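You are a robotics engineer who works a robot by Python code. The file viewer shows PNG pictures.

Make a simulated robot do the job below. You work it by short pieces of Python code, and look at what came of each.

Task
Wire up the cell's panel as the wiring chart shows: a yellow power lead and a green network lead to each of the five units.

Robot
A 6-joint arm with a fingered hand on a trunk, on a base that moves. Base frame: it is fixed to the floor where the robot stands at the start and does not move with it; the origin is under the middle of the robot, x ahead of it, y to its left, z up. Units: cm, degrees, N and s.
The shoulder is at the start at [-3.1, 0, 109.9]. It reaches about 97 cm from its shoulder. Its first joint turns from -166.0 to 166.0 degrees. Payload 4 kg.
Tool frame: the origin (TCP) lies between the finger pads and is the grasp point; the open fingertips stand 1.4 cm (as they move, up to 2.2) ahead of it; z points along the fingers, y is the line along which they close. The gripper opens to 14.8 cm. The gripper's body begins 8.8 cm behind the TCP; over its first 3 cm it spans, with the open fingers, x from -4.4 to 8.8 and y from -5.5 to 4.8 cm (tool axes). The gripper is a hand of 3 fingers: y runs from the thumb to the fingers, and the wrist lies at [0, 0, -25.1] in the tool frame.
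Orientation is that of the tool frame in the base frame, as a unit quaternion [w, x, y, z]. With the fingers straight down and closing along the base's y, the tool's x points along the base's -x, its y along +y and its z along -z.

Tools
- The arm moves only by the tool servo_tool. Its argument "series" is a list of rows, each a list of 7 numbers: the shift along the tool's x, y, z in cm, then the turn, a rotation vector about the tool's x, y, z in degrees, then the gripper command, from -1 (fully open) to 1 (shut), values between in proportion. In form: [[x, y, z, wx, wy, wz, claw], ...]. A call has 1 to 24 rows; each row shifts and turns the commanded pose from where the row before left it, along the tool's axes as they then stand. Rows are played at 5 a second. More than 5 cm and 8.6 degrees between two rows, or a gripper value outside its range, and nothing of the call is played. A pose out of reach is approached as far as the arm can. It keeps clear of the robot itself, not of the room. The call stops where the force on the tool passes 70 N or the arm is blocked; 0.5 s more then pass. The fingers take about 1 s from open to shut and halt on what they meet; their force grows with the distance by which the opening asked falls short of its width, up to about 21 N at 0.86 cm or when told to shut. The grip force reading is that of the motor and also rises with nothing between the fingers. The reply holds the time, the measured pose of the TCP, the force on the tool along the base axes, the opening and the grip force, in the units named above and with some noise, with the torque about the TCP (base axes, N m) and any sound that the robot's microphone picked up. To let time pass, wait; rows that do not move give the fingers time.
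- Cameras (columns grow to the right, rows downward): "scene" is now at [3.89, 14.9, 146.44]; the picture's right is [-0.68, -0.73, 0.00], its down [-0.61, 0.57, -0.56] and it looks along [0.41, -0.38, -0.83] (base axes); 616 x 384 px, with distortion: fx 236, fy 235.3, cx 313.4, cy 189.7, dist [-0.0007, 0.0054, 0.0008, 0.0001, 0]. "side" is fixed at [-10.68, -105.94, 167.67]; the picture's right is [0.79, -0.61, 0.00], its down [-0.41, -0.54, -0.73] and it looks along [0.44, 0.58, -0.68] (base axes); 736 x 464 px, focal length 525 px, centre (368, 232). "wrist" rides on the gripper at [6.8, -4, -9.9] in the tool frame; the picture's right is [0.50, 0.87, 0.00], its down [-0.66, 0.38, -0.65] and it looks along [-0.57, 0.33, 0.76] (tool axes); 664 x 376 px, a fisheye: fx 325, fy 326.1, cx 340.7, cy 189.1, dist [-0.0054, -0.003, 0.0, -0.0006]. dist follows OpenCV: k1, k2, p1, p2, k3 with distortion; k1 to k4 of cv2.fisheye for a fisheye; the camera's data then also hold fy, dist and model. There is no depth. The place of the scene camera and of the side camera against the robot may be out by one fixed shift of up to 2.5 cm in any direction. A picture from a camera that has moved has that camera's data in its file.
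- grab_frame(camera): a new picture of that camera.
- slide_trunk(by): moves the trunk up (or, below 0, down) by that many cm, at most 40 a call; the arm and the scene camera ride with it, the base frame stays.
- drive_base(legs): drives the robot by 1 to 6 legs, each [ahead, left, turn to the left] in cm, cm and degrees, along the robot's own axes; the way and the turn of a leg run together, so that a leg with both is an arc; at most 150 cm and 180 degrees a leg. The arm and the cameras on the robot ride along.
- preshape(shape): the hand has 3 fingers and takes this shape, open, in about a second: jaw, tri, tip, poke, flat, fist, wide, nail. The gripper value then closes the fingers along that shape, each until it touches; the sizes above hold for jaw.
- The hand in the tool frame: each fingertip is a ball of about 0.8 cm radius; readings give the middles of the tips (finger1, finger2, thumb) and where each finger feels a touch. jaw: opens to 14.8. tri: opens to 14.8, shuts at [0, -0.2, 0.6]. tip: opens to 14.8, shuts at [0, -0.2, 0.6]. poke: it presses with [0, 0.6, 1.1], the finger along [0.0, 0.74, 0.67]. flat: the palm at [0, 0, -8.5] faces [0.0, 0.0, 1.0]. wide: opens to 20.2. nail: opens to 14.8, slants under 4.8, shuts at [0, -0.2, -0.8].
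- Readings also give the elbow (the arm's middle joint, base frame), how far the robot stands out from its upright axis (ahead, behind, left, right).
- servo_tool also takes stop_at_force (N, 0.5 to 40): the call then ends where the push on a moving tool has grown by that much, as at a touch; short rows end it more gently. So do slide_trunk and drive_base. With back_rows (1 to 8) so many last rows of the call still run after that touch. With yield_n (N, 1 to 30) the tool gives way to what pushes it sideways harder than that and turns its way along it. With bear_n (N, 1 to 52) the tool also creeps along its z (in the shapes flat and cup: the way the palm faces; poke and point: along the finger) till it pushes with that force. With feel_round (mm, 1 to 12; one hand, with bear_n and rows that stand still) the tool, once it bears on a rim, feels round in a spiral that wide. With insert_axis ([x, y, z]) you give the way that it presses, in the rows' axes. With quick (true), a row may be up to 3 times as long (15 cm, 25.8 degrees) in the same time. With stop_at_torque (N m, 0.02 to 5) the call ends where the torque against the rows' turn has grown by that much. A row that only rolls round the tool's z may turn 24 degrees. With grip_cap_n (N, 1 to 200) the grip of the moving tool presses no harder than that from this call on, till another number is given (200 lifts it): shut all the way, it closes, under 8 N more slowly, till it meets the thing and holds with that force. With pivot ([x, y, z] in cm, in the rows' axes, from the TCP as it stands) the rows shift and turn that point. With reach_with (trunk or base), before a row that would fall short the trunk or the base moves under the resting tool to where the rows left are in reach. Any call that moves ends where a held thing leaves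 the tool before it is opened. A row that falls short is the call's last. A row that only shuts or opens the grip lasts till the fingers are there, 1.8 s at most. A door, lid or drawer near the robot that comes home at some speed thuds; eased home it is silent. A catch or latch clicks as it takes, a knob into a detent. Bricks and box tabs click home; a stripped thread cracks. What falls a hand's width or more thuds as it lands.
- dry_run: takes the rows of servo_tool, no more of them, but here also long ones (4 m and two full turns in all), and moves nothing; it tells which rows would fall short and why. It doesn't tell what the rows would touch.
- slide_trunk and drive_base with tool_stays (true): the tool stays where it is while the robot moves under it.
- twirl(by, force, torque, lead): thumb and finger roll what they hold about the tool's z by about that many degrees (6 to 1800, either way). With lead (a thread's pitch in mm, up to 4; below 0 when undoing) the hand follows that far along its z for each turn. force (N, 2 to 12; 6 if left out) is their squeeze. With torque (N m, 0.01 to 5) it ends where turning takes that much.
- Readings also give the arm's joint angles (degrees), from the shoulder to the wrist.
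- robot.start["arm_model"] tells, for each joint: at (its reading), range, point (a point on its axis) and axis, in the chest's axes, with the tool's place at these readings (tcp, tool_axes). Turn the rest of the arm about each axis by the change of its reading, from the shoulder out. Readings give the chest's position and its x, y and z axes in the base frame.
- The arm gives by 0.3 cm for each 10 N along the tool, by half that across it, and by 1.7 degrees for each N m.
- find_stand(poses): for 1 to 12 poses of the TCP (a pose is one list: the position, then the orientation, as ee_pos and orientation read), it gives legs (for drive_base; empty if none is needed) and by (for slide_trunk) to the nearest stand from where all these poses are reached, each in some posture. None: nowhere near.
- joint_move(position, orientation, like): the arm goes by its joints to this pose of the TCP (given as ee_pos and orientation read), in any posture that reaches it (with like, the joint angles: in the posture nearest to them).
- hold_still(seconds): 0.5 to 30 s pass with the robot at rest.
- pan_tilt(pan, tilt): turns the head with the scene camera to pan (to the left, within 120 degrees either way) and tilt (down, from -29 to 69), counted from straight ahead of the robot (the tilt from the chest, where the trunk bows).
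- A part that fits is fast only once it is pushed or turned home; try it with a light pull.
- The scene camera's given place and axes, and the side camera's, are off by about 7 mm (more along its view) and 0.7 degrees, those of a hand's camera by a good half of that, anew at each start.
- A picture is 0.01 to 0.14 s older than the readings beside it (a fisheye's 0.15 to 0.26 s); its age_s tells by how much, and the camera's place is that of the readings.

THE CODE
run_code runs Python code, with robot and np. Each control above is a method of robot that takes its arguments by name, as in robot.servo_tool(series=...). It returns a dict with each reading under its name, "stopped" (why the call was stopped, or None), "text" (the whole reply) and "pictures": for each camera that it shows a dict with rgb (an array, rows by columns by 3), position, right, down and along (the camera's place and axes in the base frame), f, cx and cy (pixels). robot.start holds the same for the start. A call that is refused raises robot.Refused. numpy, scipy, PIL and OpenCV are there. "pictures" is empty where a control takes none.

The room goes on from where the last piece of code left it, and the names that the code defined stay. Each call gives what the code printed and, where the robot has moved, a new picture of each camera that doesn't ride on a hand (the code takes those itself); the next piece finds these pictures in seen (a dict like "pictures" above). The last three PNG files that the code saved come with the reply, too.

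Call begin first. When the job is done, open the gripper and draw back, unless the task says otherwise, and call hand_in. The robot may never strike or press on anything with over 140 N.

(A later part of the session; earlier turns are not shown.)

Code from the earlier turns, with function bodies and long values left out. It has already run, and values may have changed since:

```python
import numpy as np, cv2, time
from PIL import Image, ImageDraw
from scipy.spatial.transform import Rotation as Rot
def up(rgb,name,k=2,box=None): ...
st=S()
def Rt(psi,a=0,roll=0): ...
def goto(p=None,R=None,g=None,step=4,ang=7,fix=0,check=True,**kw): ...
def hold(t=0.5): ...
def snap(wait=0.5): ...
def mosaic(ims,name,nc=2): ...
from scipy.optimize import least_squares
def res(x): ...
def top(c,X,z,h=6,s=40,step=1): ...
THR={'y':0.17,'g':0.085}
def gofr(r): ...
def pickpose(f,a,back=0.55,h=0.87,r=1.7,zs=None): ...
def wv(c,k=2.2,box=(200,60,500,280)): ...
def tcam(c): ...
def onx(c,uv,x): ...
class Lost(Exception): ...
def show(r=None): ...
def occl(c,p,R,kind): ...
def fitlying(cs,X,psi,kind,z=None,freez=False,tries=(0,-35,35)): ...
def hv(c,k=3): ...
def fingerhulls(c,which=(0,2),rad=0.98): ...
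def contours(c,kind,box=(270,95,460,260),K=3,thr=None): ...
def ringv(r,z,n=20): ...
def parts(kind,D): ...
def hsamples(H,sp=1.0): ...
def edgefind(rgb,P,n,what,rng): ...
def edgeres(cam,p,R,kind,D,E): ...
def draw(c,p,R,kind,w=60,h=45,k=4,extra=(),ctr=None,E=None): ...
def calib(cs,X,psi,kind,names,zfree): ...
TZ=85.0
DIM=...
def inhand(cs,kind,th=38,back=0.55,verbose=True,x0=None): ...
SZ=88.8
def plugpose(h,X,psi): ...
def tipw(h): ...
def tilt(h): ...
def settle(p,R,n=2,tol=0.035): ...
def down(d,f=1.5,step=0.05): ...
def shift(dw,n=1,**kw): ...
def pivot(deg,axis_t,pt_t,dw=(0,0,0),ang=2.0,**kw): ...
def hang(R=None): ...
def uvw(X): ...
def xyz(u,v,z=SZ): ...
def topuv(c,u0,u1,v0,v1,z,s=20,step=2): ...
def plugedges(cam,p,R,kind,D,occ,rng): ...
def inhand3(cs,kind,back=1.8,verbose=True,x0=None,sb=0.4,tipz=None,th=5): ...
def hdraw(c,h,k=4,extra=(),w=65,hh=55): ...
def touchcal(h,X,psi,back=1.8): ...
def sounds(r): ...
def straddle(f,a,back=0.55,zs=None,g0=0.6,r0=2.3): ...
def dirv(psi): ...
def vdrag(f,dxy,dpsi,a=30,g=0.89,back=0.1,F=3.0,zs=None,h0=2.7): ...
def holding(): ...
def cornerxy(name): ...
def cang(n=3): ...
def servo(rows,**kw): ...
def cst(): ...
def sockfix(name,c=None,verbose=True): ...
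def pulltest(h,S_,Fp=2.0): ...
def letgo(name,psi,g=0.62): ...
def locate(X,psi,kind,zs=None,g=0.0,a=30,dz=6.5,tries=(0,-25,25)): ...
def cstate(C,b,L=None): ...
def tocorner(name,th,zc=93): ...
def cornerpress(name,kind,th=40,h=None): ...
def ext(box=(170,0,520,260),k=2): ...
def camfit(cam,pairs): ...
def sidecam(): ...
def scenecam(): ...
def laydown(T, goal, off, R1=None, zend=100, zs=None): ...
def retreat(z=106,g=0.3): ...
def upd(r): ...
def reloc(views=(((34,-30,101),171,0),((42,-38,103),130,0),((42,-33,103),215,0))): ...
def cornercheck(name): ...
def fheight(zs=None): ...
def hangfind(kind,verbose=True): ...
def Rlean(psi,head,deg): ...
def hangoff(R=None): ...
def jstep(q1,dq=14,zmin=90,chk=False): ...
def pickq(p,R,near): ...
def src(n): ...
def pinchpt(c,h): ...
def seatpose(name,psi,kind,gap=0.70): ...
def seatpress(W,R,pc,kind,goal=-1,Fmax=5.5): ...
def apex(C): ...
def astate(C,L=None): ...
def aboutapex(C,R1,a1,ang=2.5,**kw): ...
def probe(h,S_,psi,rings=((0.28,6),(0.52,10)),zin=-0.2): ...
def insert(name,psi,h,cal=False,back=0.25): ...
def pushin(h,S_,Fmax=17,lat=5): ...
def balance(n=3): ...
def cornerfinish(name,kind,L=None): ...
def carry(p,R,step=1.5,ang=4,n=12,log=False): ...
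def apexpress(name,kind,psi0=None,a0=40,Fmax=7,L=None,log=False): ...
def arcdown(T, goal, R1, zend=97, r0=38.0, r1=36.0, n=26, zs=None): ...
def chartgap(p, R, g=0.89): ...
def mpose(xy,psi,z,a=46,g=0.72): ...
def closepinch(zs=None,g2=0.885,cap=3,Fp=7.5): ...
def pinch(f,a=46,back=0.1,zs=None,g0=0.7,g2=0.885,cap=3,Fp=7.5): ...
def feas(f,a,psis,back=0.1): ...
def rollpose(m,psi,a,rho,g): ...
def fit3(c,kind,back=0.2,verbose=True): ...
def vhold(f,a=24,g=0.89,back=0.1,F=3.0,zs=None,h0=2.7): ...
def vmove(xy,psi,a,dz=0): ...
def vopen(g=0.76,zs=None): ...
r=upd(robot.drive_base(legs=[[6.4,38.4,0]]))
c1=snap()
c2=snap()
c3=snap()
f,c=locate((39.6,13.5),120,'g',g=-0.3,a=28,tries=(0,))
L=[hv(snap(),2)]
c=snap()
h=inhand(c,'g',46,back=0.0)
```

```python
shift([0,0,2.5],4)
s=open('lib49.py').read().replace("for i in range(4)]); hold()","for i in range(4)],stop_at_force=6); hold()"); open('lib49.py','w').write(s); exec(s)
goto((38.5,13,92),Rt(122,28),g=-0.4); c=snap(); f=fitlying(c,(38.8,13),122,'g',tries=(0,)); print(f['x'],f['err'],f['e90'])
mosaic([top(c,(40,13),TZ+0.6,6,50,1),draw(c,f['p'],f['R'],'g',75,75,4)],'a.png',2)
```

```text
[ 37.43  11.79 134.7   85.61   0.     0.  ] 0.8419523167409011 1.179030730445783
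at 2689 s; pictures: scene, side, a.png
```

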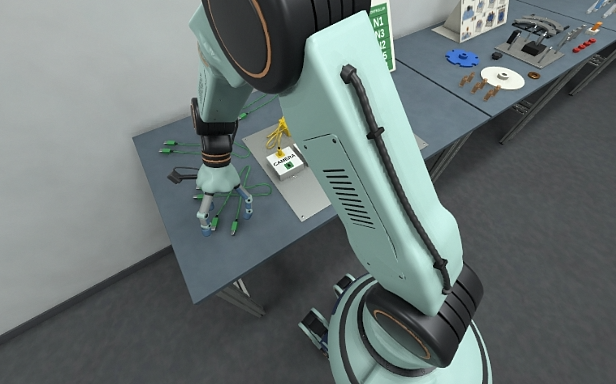

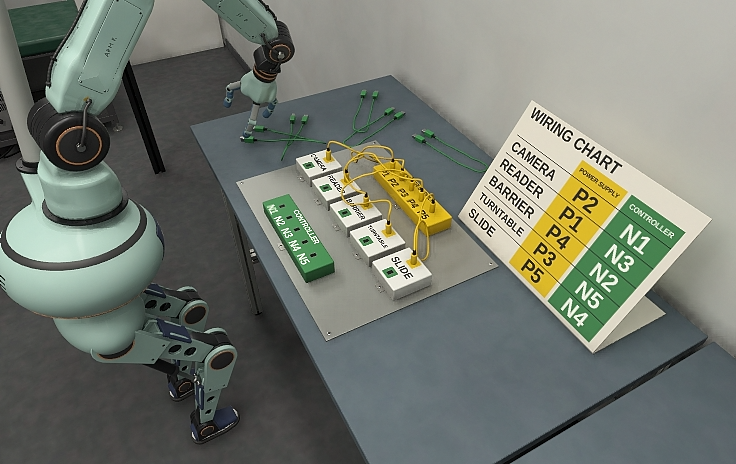

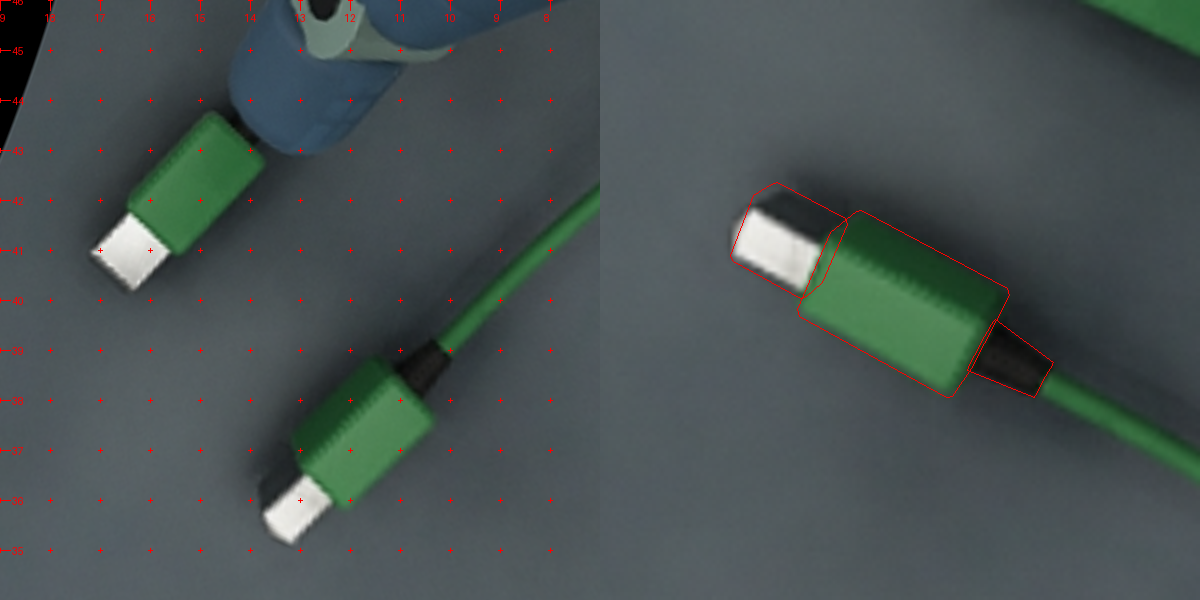

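```python
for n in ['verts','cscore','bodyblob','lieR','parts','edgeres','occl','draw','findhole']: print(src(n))
print(THR)
DIM['h']=dict(DIM['g']); DIM['h'].update(w=DIM['g']['h'],h=DIM['g']['w'],pw=DIM['g']['ph'],ph=DIM['g']['pw']); THR['h']=THR['g']
f=fitlying(c,(37.4,11.8),134,'h',tries=(0,)); print(f['x'],f['err'],f['e90'])
mosaic([draw(c,f['p'],f['R'],'h',75,75,4)],'a.png',1)
```

```text
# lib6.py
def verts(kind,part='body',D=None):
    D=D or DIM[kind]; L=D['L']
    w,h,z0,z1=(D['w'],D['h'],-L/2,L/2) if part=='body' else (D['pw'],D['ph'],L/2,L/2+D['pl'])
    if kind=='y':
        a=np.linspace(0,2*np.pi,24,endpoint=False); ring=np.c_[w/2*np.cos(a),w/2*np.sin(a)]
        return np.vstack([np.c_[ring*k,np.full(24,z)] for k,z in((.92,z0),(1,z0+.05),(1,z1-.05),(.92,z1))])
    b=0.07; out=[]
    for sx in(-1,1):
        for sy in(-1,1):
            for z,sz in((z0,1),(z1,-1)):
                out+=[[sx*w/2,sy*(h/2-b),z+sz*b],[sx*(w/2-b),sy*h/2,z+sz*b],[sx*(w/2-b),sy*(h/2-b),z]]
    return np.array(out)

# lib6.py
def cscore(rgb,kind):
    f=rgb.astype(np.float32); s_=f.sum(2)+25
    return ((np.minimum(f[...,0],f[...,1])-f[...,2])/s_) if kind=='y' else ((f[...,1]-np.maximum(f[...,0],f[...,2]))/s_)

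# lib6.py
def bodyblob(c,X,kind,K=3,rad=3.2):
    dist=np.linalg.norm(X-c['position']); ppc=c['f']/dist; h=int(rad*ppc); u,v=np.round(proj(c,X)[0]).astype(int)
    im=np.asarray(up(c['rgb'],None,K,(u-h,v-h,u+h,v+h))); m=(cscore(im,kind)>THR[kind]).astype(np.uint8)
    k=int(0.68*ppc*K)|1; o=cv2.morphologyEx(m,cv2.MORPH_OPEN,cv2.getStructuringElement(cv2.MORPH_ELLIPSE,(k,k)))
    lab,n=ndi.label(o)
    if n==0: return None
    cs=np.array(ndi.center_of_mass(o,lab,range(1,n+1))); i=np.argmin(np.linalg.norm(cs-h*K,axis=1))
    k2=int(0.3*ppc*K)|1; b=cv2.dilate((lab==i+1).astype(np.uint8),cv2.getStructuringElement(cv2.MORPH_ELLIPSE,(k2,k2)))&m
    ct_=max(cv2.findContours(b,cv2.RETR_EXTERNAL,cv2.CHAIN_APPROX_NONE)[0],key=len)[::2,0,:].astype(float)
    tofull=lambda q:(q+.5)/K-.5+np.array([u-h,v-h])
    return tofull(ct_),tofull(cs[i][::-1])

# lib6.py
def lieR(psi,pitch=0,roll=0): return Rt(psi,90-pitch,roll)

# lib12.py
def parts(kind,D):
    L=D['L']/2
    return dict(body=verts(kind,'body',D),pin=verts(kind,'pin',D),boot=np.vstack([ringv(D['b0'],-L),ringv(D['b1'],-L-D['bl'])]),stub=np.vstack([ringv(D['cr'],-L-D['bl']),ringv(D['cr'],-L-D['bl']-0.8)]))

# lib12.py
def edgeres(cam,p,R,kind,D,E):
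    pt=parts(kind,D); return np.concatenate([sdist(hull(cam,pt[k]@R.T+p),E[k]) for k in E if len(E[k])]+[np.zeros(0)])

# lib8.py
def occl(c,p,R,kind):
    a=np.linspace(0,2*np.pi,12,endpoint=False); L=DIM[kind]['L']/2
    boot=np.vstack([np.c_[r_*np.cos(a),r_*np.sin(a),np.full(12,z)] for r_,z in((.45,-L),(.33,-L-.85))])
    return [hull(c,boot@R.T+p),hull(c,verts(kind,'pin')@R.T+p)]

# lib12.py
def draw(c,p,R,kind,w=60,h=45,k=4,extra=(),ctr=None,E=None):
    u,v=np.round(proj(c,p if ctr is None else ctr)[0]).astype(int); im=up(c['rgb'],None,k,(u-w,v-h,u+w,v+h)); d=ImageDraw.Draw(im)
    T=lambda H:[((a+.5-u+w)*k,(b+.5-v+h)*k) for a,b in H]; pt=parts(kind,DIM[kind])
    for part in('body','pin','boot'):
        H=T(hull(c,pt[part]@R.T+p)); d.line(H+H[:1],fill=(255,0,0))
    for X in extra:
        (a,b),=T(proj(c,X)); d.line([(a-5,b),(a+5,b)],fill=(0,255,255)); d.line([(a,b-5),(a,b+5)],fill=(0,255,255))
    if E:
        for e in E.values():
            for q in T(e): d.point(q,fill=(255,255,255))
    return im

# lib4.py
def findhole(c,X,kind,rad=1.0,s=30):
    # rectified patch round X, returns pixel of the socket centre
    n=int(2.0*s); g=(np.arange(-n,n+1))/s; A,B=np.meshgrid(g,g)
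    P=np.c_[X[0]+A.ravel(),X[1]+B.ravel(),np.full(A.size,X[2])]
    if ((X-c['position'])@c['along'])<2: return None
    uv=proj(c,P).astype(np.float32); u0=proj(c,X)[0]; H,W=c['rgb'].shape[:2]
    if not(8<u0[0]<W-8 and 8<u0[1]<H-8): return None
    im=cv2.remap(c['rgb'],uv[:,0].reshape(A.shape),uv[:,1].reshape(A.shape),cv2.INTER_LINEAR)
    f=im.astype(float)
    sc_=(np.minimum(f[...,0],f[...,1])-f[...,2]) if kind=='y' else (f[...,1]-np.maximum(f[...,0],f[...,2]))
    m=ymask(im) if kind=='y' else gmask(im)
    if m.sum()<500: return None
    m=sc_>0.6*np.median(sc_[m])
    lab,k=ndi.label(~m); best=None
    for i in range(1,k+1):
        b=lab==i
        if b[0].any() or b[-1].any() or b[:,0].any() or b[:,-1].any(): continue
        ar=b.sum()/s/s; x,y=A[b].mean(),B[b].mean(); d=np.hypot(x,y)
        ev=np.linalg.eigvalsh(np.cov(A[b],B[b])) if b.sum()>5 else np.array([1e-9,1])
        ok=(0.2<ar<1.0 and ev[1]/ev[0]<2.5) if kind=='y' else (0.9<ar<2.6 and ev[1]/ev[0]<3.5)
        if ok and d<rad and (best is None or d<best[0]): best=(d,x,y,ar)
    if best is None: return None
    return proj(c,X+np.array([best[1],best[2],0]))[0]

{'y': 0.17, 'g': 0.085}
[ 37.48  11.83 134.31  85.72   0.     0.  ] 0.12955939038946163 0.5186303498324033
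at 2689 s; pictures: a.png
```

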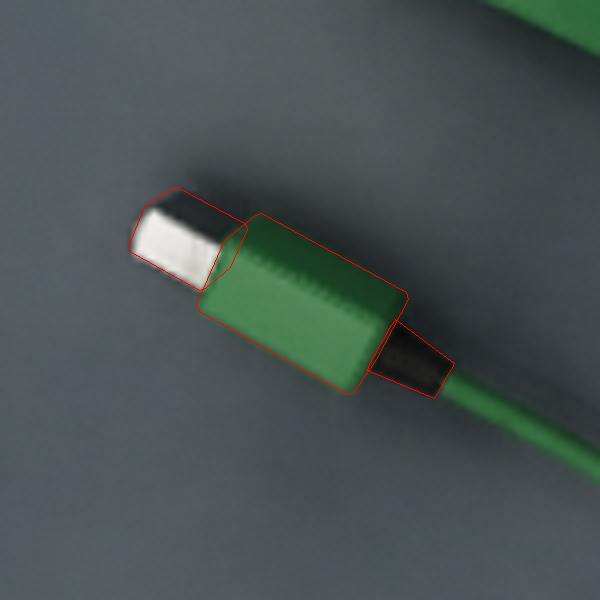

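```python
c=pinch(f,46,back=0.1,g0=0.68,g2=0.885,cap=4,Fp=3); h=inhand(c,'h',44,back=0.1); L=[hdraw(c,h,3,[],85,75)]; st.th=44
carry(st.p+[0,-1,5],st.R,0.7,3,4,'h'); L.append(hv(snap(),3)); mosaic(L,'a.png',2)
```

```text
touch dz -0.14 0 [[1.36, 1.3, 1.45], [-1.33, 1.3, 1.45], None]
pressed 2 height 0.66 [1.45, -0.48, 5.65]
closed, height 0.67
p [37.37 11.98 86.49] F [-0.02, -0.41, 0.77] w 1.74 gf 4.1 tips [[1.32, 0.65, 0.49], [-1.33, 0.61, 0.58], [0.03, -1.27, 0.43]] {'touch': [[0.69, 0.56, 0.41], [-0.8, 0.64, 0.52], [0.05, -0.8, 1.02]]} 
p [37.39 11.99 87.98] F [0.27, -0.06, -0.25] w 1.74 gf 3.7 tips [[1.32, 0.65, 0.49], [-1.33, 0.61, 0.58], [0.03, -1.27, 0.43]] {'touch': [[0.61, 0.6, 0.46], [-0.78, 0.58, 0.53], None]} 
inhand tip [ 0.02 -1.12  2.36] ang [44.1  0.5 -0.2] fing [ 0.   -0.01  0.02] n [73, 31, 11] err 0.21
 at [37.4 11.4 90.5] th 45 yaw 1 off 0.01 back -0.01 w 1.7 gf 4.5
 at [37.4 11.  93. ] th 47 yaw 1 off 0.02 back -0.00 w 1.7 gf 3.8
at 2707 s; pictures: scene, side, a.png
```

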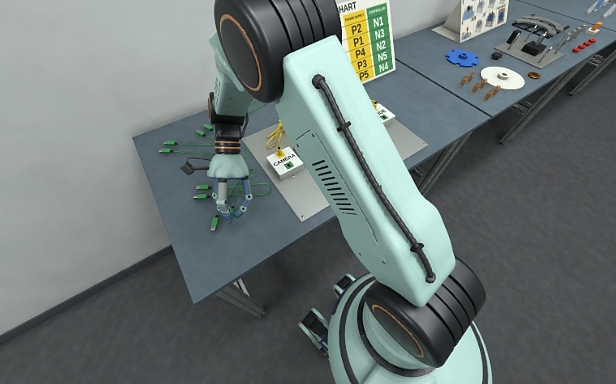

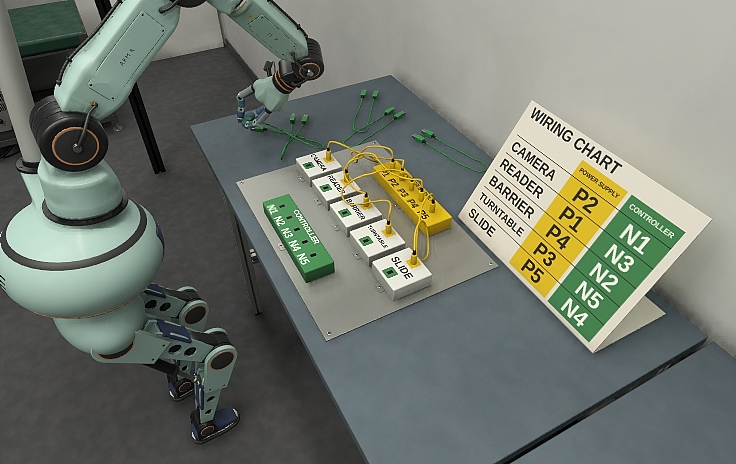

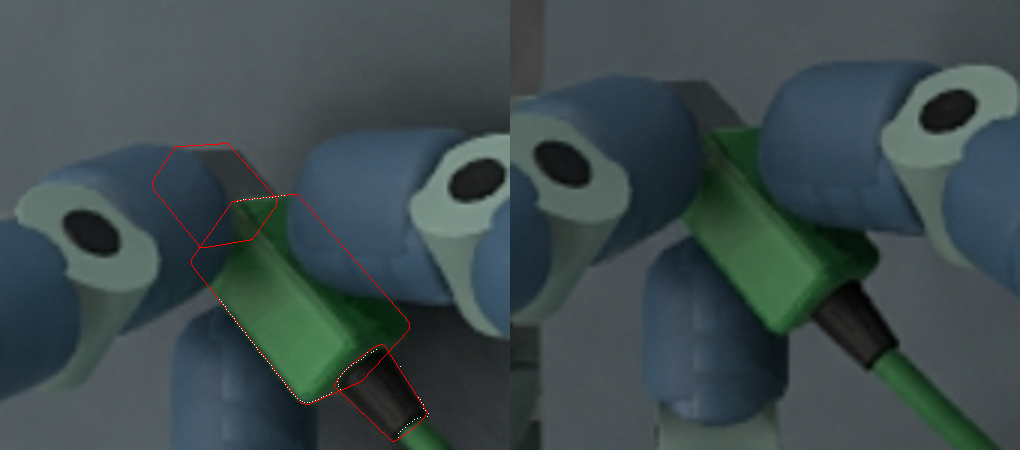

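```python
s=open('lib46.py').read().replace("ye=0.63 if kind=='y' else 0.45","ye=dict(y=0.63,g=0.48,h=0.58)[kind]"); open('lib50.py','w').write(s); exec(s)
C,ps_=cornerxy('CAM_FL'); carry((36,0,95),Rt(135,40),0.8,3,7,'h'); R=Rt(130,30); carry(C-R@np.array([0,3.4,3.0]),R,0.8,3,7,'h'); c=snap()
Image.fromarray(np.asarray(ext((220,70,420,220),5))).save('b.png'); mosaic([top(c,C,SZ,5,60,1)],'a.png',1); print(C)
```

```text
at [36.7  5.9 93.9] th 46 yaw 1 off 0.03 back 0.00 w 1.7 gf 3.8
 at [36.1  0.7 95. ] th 47 yaw 1 off 0.04 back 0.00 w 1.7 gf 3.8
 at [36.  -0.1 95.1] th 49 yaw 1 off 0.06 back 0.01 w 1.7 gf 4.3
 at [38.7 -4.3 93.6] th 48 yaw 1 off 0.05 back 0.01 w 1.7 gf 4.0
 at [40.  -6.3 93.1] th 49 yaw 1 off 0.04 back 0.01 w 1.7 gf 3.9
[40.9  -7.39 88.8 ]
at 2717 s; pictures: scene, side, b.png, a.png
```

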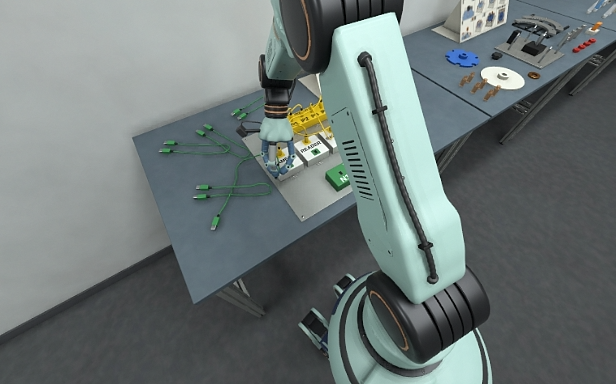

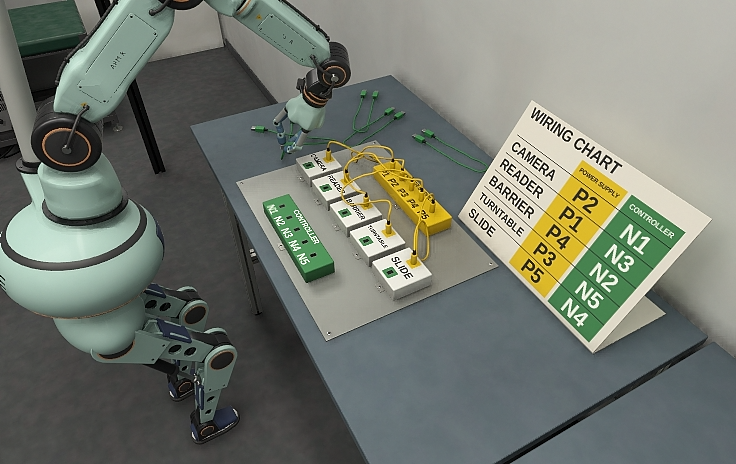

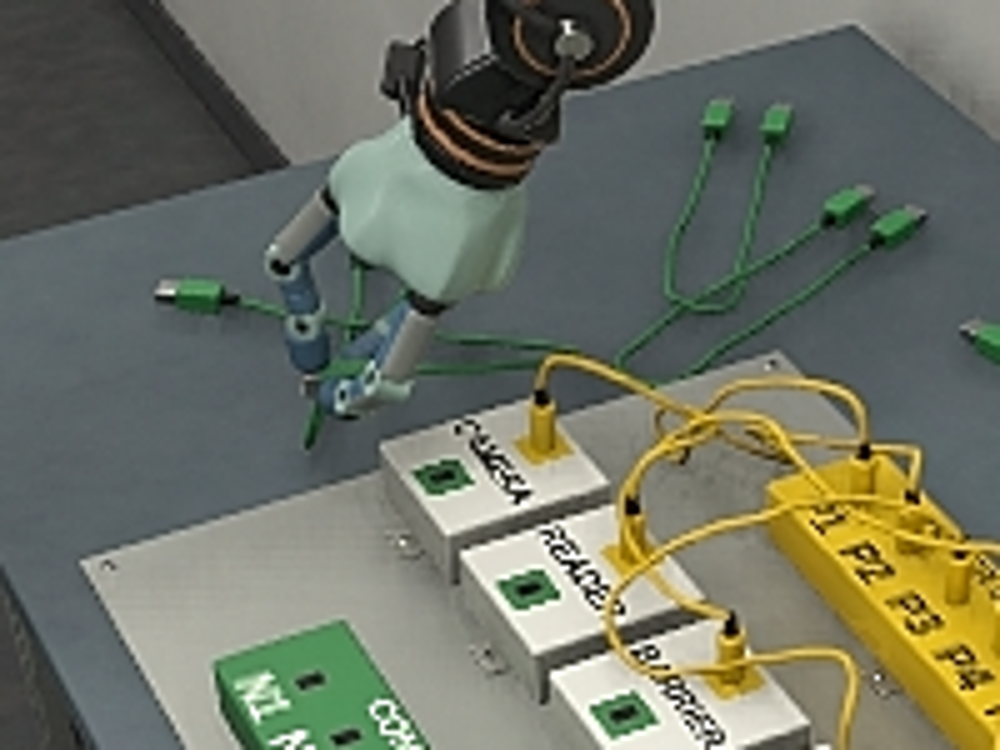

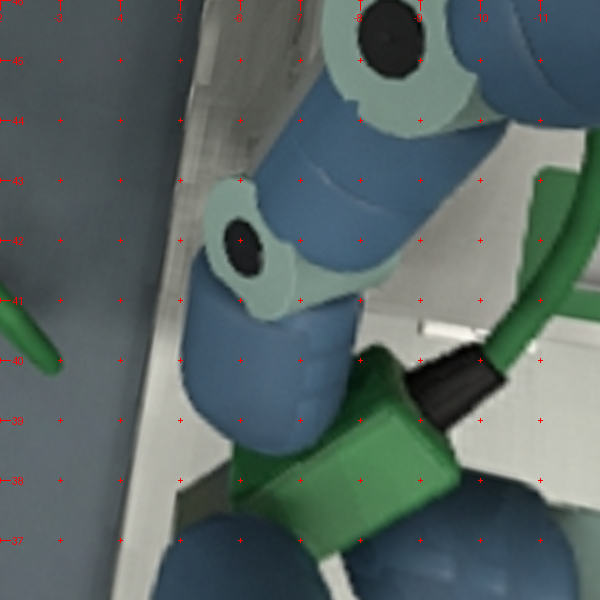

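```python
L=[]
try: h=apexpress('CAM_FL','h',128,a0=30,L=L,ease=3)
finally: Image.fromarray(np.asarray(ext((220,70,420,220),5))).save('b.png')
```

```text
apex [-0.1   1.56  0.91] Ftool [ 0.   -0.05  0.17] [True, True, False] 1.7 tips [1.32 0.65 0.49] [ 0.03 -1.27  0.43]
apex [-0.1   1.56  0.91] Ftool [-0.18  0.27  0.38] [True, True, False] 1.78 tips [1.32 0.65 0.49] [ 0.03 -1.39  0.44]
apex [-0.01  1.11  0.46] Ftool [ 0.58 -1.68 -0.37] [True, True, True] 1.88 tips [1.26 0.55 0.37] [ 0.01 -1.48  0.45]
apex [0.01 0.92 0.37] Ftool [-0.15 -2.29 -0.47] [True, True, True] 1.86 tips [1.26 0.55 0.37] [ 0.01 -1.48  0.45]
apex [-0.06  0.78  0.46] Ftool [ 0.14 -2.58 -0.26] [True, True, True] 1.87 tips [1.26 0.55 0.37] [ 0.01 -1.48  0.45]
apex [0.07 0.58 0.31] Ftool [ 0.23 -2.96 -0.77] [True, True, True] 1.92 tips [1.26 0.55 0.37] [ 0.   -1.68  0.52]
out 0.06 side 0.09 z 3.31 Fb 2.6 Fz 1.1 [True, True, True] 1.92
out 0.06 side 0.01 z 2.80 Fb 2.9 Fz 0.7 [True, True, True] 1.92
balance (array([ 0.03, -0.15]), array([1.41, 1.45, 1.53]))
p [39.87 -6.04 94.45] F [0.1, 0.21, 0.01] w 1.49 gf 20.2 tips [[1.09, 0.1, 0.3], [-1.14, 0.17, 0.33], [-0.04, -1.02, 0.27]] {'touch': [[0.58, 0.22, 0.33], [-0.72, 0.25, 0.62], [0.05, -0.38, 0.35]]} 
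balance (array([-0.06, -0.5 ]), array([1.09, 1.15, 1.02]))
fit3 tip [-0.35 -0.16  3.01] ang [-4.3 -5.8 42. ] n [8, 0, 4] err 0.32
at 2740 s; pictures: scene, side, a.png, b.png
```

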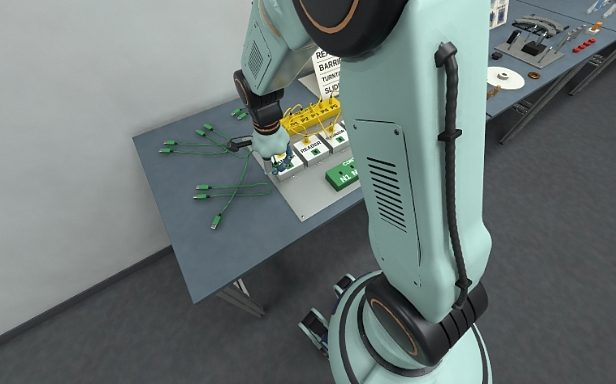

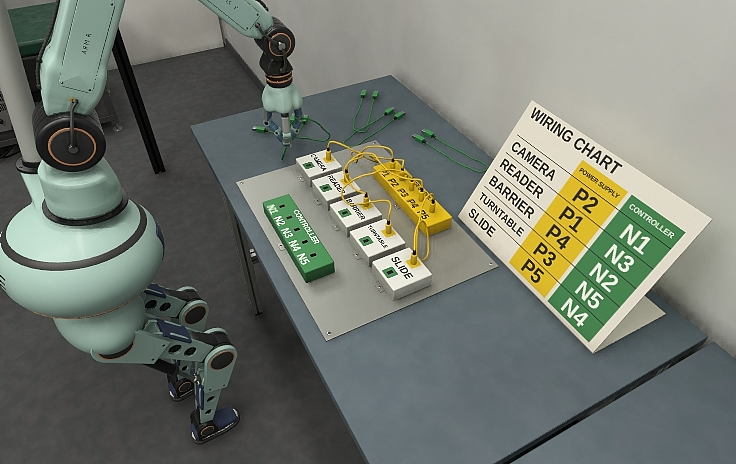

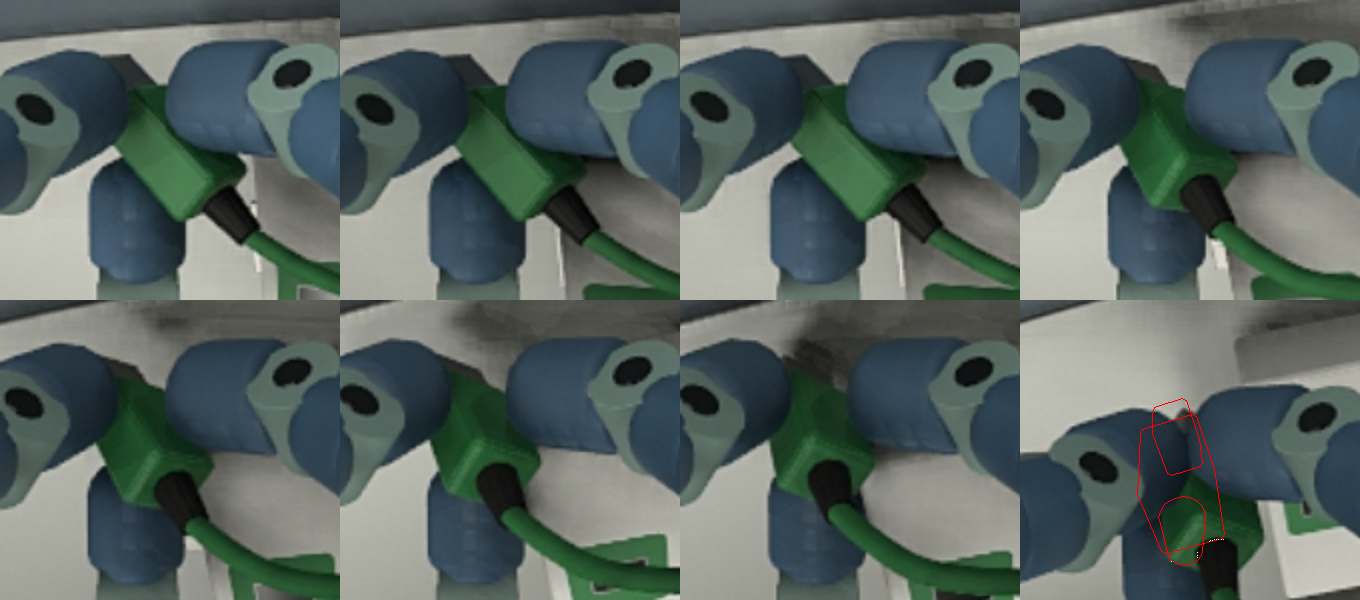

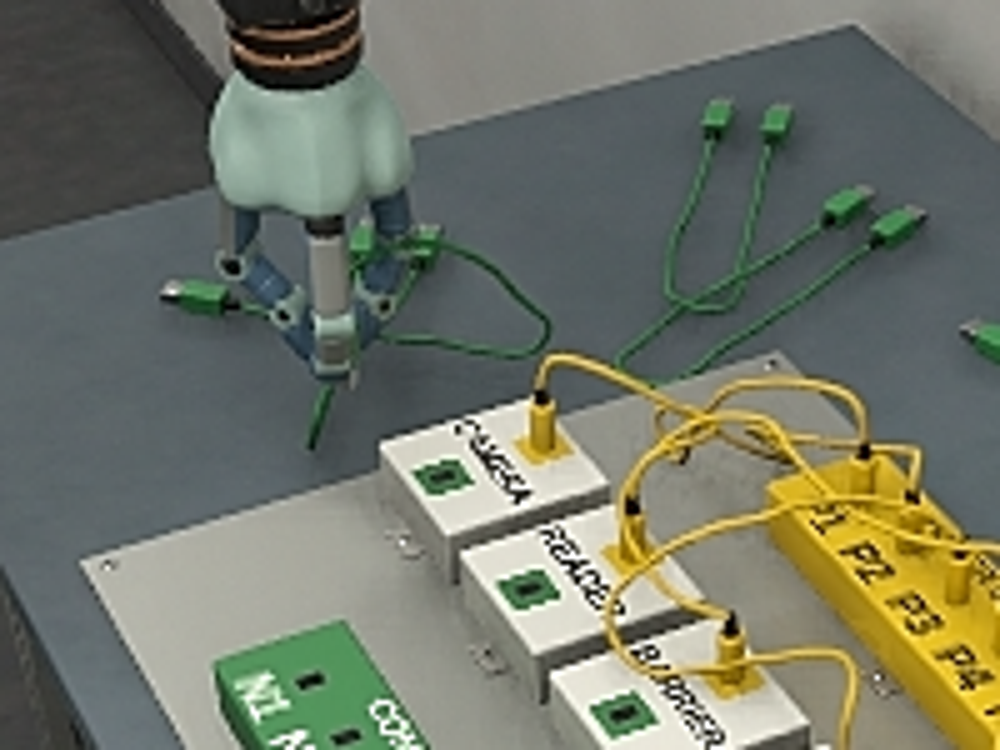

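```python
lib=r'''
def fitg(c,kind,x0=None,verbose=True):
    D=DIM[kind]; ct=tcam(c); occ=fingerhulls(c,rad=0.95); T=c['tips']; L=D['L']/2
    p0=np.array([(T[0,0]+T[1,0])/2,T[2,1]+0.62+D['h']/2,T[:,2].mean()+0.1])
    un=lambda x:(p0+x[:3],Rot.from_rotvec(np.radians(x[3:6])).as_matrix())
    def f(x,E):
        p,R=un(x); l=R.T@(p0-[0,0,0.1]-p)
        return np.r_[edgeres(ct,p,R,kind,D,E)*.6,l[0]/0.08,l[1]/0.12,(l[2]+0.1)/0.4,x[3]/15,x[4]/8,x[5]/8]
    best=None
    inis=[np.r_[x0[0]-p0,x0[1]]] if x0 is not None else [np.r_[dx*-0.15,dx*0.15,dz,a,0,0.] for dz in(0,-0.3,0.3) for a in(0,10,-10) for dx in (0,1)]
    for ini in inis:
        x=ini.copy()
        for rng in (7,5,3,2):
            p,R=un(x); E=plugedges(ct,p,R,kind,D,occ,rng)
            s_=least_squares(f,x,loss='soft_l1',f_scale=0.5,x_scale=[.1,.1,.1,3,3,3],args=(E,),max_nfev=12); x=s_.x
        sc_=np.sum(np.exp(-(s_.fun[:-6]/.6/.6)**2))-np.sum(s_.fun[-6:]**2)
        if best is None or sc_>best[0]: best=(sc_,x,s_,E)
    _,x,s_,E=best; p,R=un(x); tip=p+R[:,2]*(L+D['pl']); err=float(np.median(np.abs(s_.fun[:-6]))/.6) if len(s_.fun)>6 else 9
    if verbose: print('fitg p',p,'tip',tip,'ang',np.round(x[3:6],1),'n',[len(e) for e in E.values()],'err %.2f'%err)
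    return dict(p=p,R=R,tip=tip,x=x,x0=(p,x[3:6]),err=err,E=E,kind=kind,n=sum(len(e) for e in E.values()))
'''
open('lib51.py','w').write(lib); exec(lib)
c=snap(); show(); h=fitg(c,'h'); L=[hdraw(c,h,5,[],50,60)]
hold(3); c=snap(); show(); h=fitg(c,'h',h['x0']); L.append(hdraw(c,h,5,[],50,60)); mosaic(L,'a.png',2)
```

```text
p [39.87 -6.04 94.45] F [0.04, -0.11, -0.12] w 1.49 gf 20.9 tips [[1.09, 0.1, 0.3], [-1.14, 0.17, 0.33], [-0.04, -1.02, 0.27]] {'touch': [[0.53, 0.19, 0.36], [-0.67, 0.19, 0.65], [0.0, -0.42, 0.31]]} 
fitg p [-0.34  0.57  0.45] tip [-0.39  0.35  2.98] ang [ 4.9 -1.3  1. ] n [42, 75, 15] err 0.31
p [39.87 -6.04 94.45] F [-0.06, -0.19, -0.31] w 1.49 gf 20.8 tips [[1.09, 0.1, 0.3], [-1.14, 0.17, 0.33], [-0.04, -1.02, 0.27]] {'touch': [[0.61, 0.2, 0.47], [-0.71, 0.24, 0.63], [-0.01, -0.36, 0.25]]} 
fitg p [-0.34  0.58  0.45] tip [-0.4   0.36  2.99] ang [ 4.8 -1.3  0.7] n [42, 74, 16] err 0.32
at 2744 s; pictures: scene, side, a.png
```

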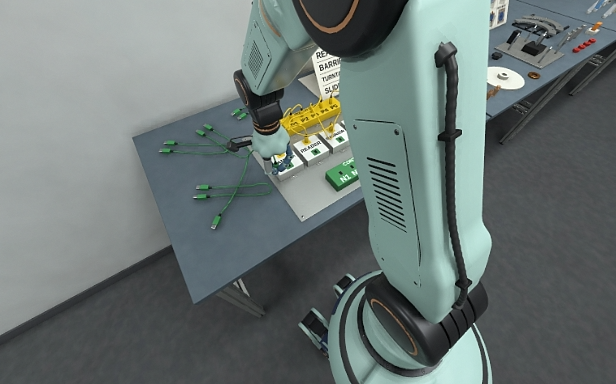

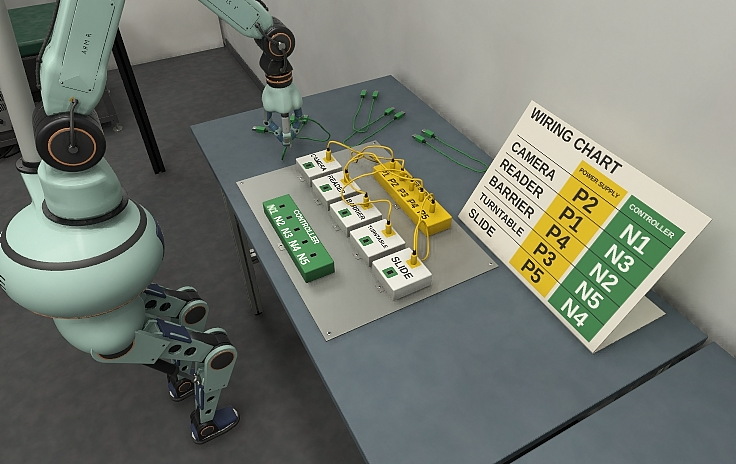

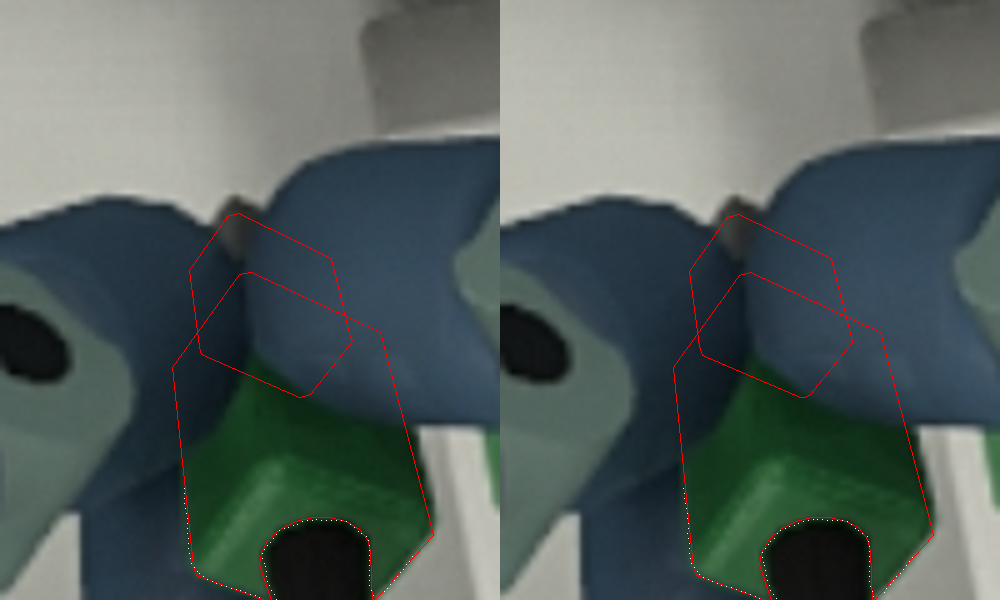

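```python
lib=r'''
def rob(r,s=0.5): return np.sign(r)*np.sqrt(2*s*s*(np.sqrt(1+(r/s)**2)-1))
def fitg(c,kind,x0=None,verbose=True,tipz=None):
    D=DIM[kind]; ct=tcam(c); occ=fingerhulls(c,rad=0.95); T=c['tips']; L=D['L']/2
    p0=np.array([(T[0,0]+T[1,0])/2,T[2,1]+0.62+D['h']/2,T[:,2].mean()])
    un=lambda x:(p0+x[:3],Rot.from_rotvec(np.radians(x[3:6])).as_matrix())
    def f(x,E):
        p,R=un(x); l=R.T@(p0-p); tz=0 if tipz is None else ((p+R[:,2]*(L+D['pl']))@tipz[0]-tipz[1])/0.02
        return np.r_[rob((edgeres(ct,p,R,kind,D,E)-x[6])*.6),l[0]/0.03,l[1]/0.08,l[2]/0.4,x[3]/12,x[4]/5,x[5]/8,x[6]/0.6,tz]
    best=None
    inis=[np.r_[x0[0]-p0,x0[1],0]] if x0 is not None else [np.r_[0,dy,dz,a,0,0.,0] for dz in(0,-0.35,0.35) for a in(0,10,-10) for dy in (0,0.15)]
    for ini in inis:
        x=ini.copy()
        for rng in (7,5,3,2.5):
            p,R=un(x); E=plugedges(ct,p,R,kind,D,occ,rng)
            s_=least_squares(f,x,x_scale=[.1,.1,.1,3,3,3,.5],args=(E,),max_nfev=12); x=s_.x
        sc_=np.sum(np.exp(-(s_.fun[:-8]/.6/.6)**2))-np.sum(s_.fun[-8:]**2)
        if best is None or sc_>best[0]: best=(sc_,x,s_,E)
    _,x,s_,E=best; p,R=un(x); tip=p+R[:,2]*(L+D['pl']); err=float(np.median(np.abs(s_.fun[:-8]))/.6) if len(s_.fun)>8 else 9
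    if verbose: print('fitg p',p,'tip',tip,'ang',np.round(x[3:6],1),'bias %.2f'%x[6],'n',[len(e) for e in E.values()],'err %.2f'%err)
    return dict(p=p,R=R,tip=tip,x=x,x0=(p,x[3:6]),err=err,E=E,kind=kind,n=sum(len(e) for e in E.values()))
_touchcal_y=touchcal if 'touchcal' in globals() and '_touchcal_y' not in globals() else _touchcal_y
def touchcal(h,X,psi,back=0.25):
    if h['kind']=='y': return _touchcal_y(h,X,psi,back)
    p,R=plugpose(h,np.array([X[0],X[1],X[2]+1.0]),psi); goto(p,R,step=1,ang=3); hold()
    down(2.0,1.5,0.06); hold(); F=st.r['mean force'][2]; dz=tipw(h)[2]-X[2]
    n=st.R.T@np.array([0,0,-1.]); d=st.p[2]-X[2]+0.02*F
    print('touch dz %.2f F %.1f'%(dz,F)); shift([0,0,0.6],2); c=snap()
    return fitg(c,h['kind'],h['x0'],tipz=(n,d)),c
'''
open('lib52.py','w').write(lib); exec(lib)
s=open('lib48.py').read().replace("h=fit3(c,kind)","h=fit3(c,kind) if kind=='y' else fitg(c,kind)"); open('lib53.py','w').write(s); exec(s)
h=fitg(c,'h'); mosaic([hdraw(c,h,5,[],50,60)],'a.png',1)
carry((42,-8,104),Rt(126,0),1.2,4); I=[ext((200,40,440,220),3)]; carry((40,-14,113),Rt(135,0),1.0,4); I.append(ext((200,40,440,220),3)); mosaic(I,'b.png',2)
```

```text
fitg p [-0.02  0.37 -0.  ] tip [-0.17  0.25  2.53] ang [ 2.8 -3.3 -0.3] bias -0.85 n [42, 78, 17] err 0.25
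at 2749 s; pictures: scene, side, a.png, b.png
```

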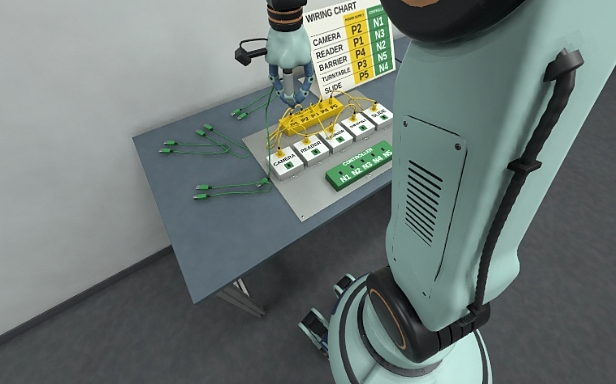

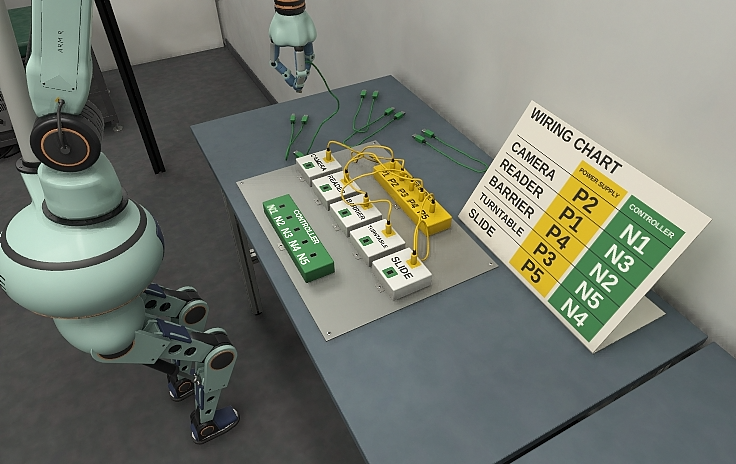

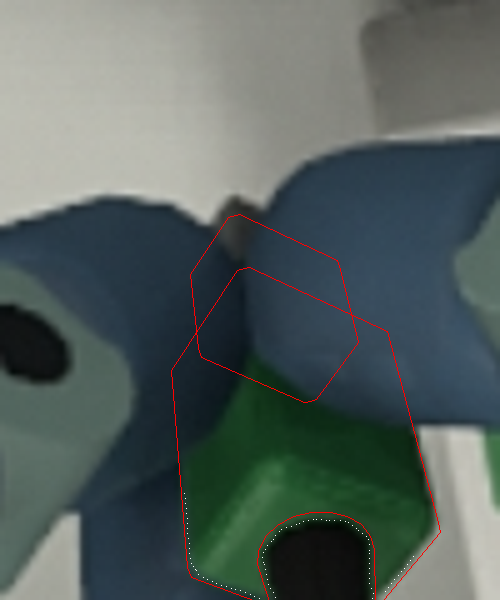

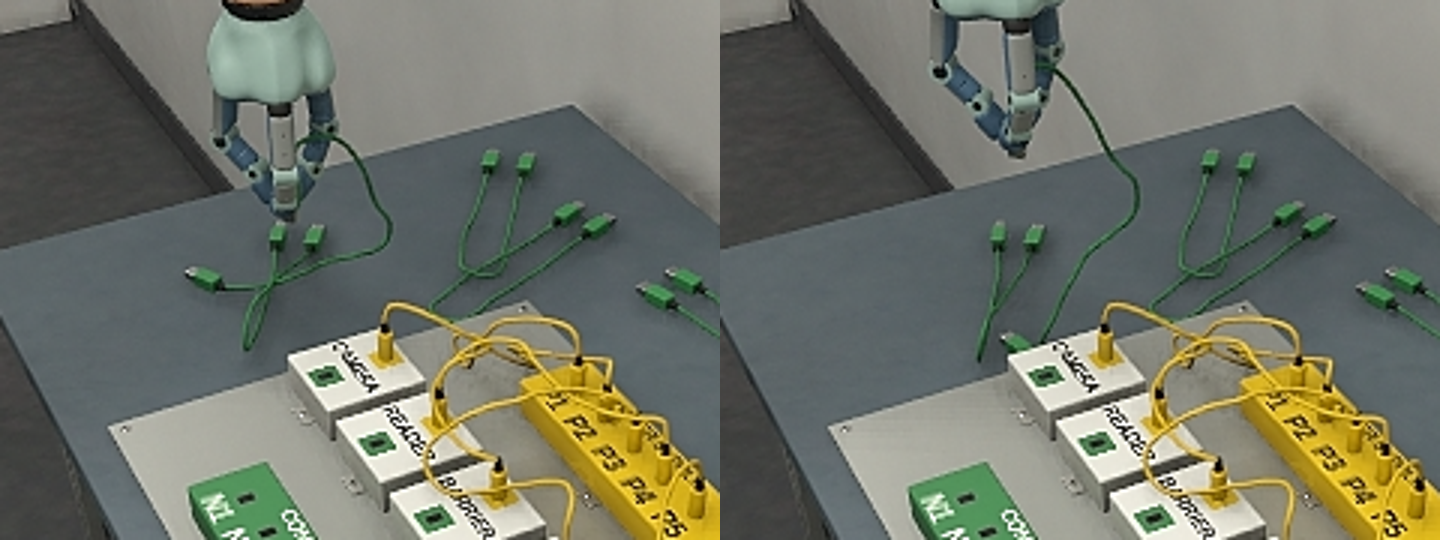

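```python
carry((40,-5,126),Rlean(150,0,8),1.0,4); carry((33,1,127),Rlean(171,0,12),0.7,3); hold(3); print(st.q); off=hangfind('g'); hold(0.5); off=(off+hangfind('g'))/2; print(st.p+off); show()
Image.fromarray(np.asarray(ext((170,0,410,240),3))).save('b.png'); Image.fromarray(np.asarray(up(scenecam()['rgb'],None,3,(130,0,400,260)))).save('a.png')
```

```text
[ -2.1 -18.8   0.   99.3  -0.4  78.6  10.5]
hang [  3.19  -3.29 -36.27] [0.05 0.05]
hang [  3.06  -3.32 -36.32] [0.07 0.07]
[36.03 -2.29 90.76]
p [ 32.9    1.02 127.06] F [-0.53, 0.42, -0.59] w 1.47 gf 20.6 tips [[1.09, 0.1, 0.3], [-1.14, 0.17, 0.33], [-0.04, -1.02, 0.27]] {'touch': [[0.64, 0.22, 0.4], [-0.74, 0.19, 0.54], [-0.03, -0.29, 0.33]]}
at 2760 s; pictures: scene, side, b.png, a.png
```

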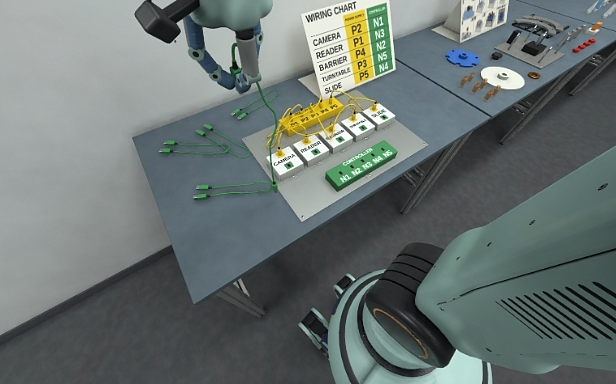

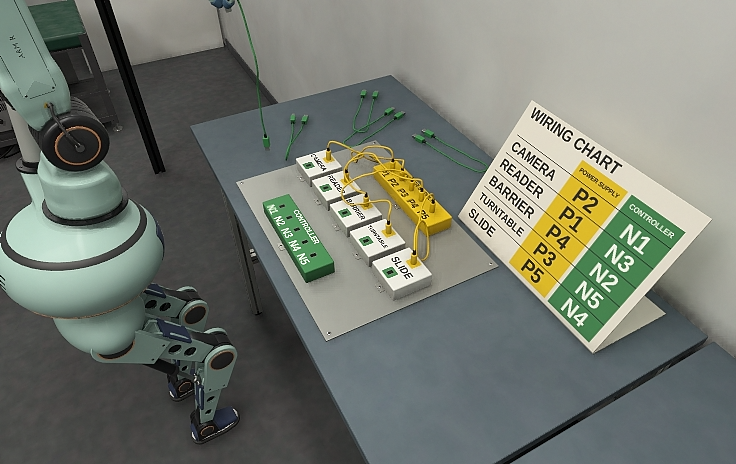

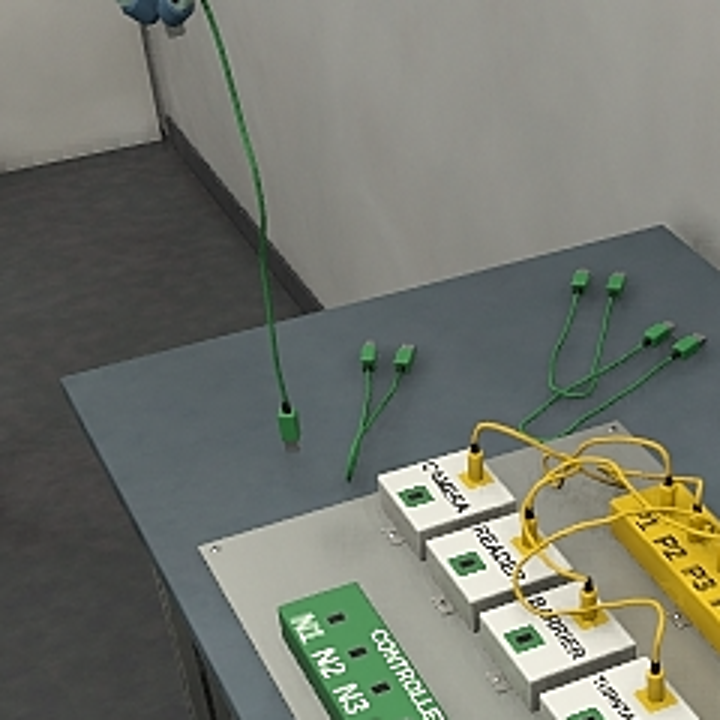

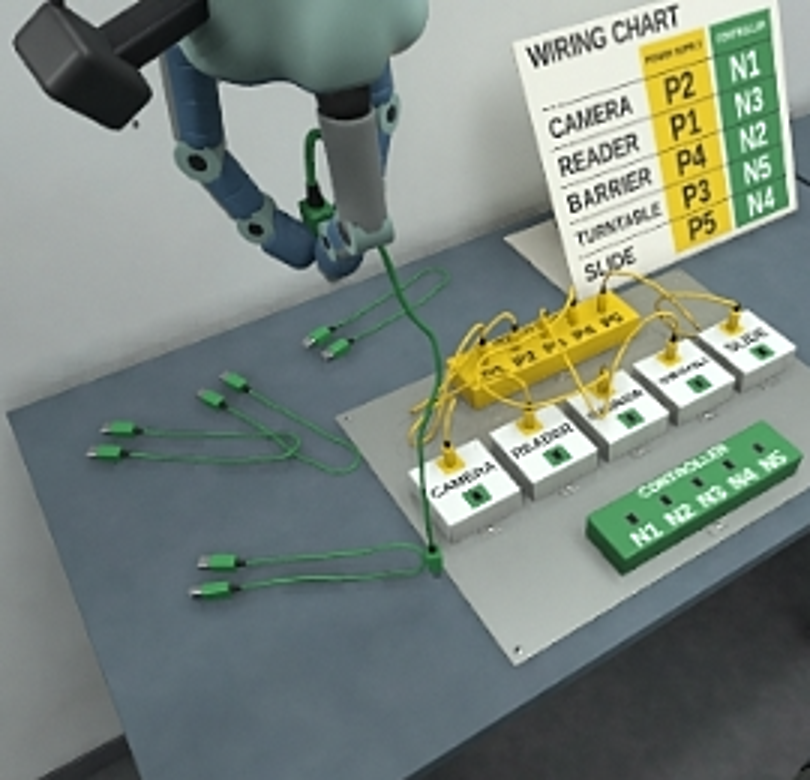

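```python
T=np.array([33,5.0,TZ]); carry(T-off+[0,0,3],st.R,0.8); hold(2); carry(T-off+[0,0,0.1],st.R,0.6)
arcdown((33,5.0),(27,-33.5),Rt(171,0),zend=98,r0=35.5,r1=36.5)
c=snap(); show(); h=fitg(c,'h',h['x0']); print(st.q)
Image.fromarray(np.asarray(ext((170,70,410,300),3))).save('b.png'); Image.fromarray(c['rgb']).resize((1328,752)).save('a.png')
```

```text
drag 4.6
p [ 30.33  -8.92 119.31] F [-0.26, -0.08, -0.02] w 1.47 gf 20.7 tips [[1.09, 0.1, 0.3], [-1.14, 0.17, 0.33], [0.03, -0.79, 0.2]] {'touch': [[0.58, 0.2, 0.39], [-0.69, 0.21, 0.53], [0.03, -0.3, 0.26]]} 
fitg p [-0.04  0.54  0.09] tip [-0.12  0.29  2.63] ang [ 5.6 -1.8 -1.8] bias -0.63 n [35, 74, 16] err 0.33
[ 19.6 -18.2   0.  111.5   6.3  70.4 -12.4]
at 2770 s; pictures: scene, side, b.png, a.png
```

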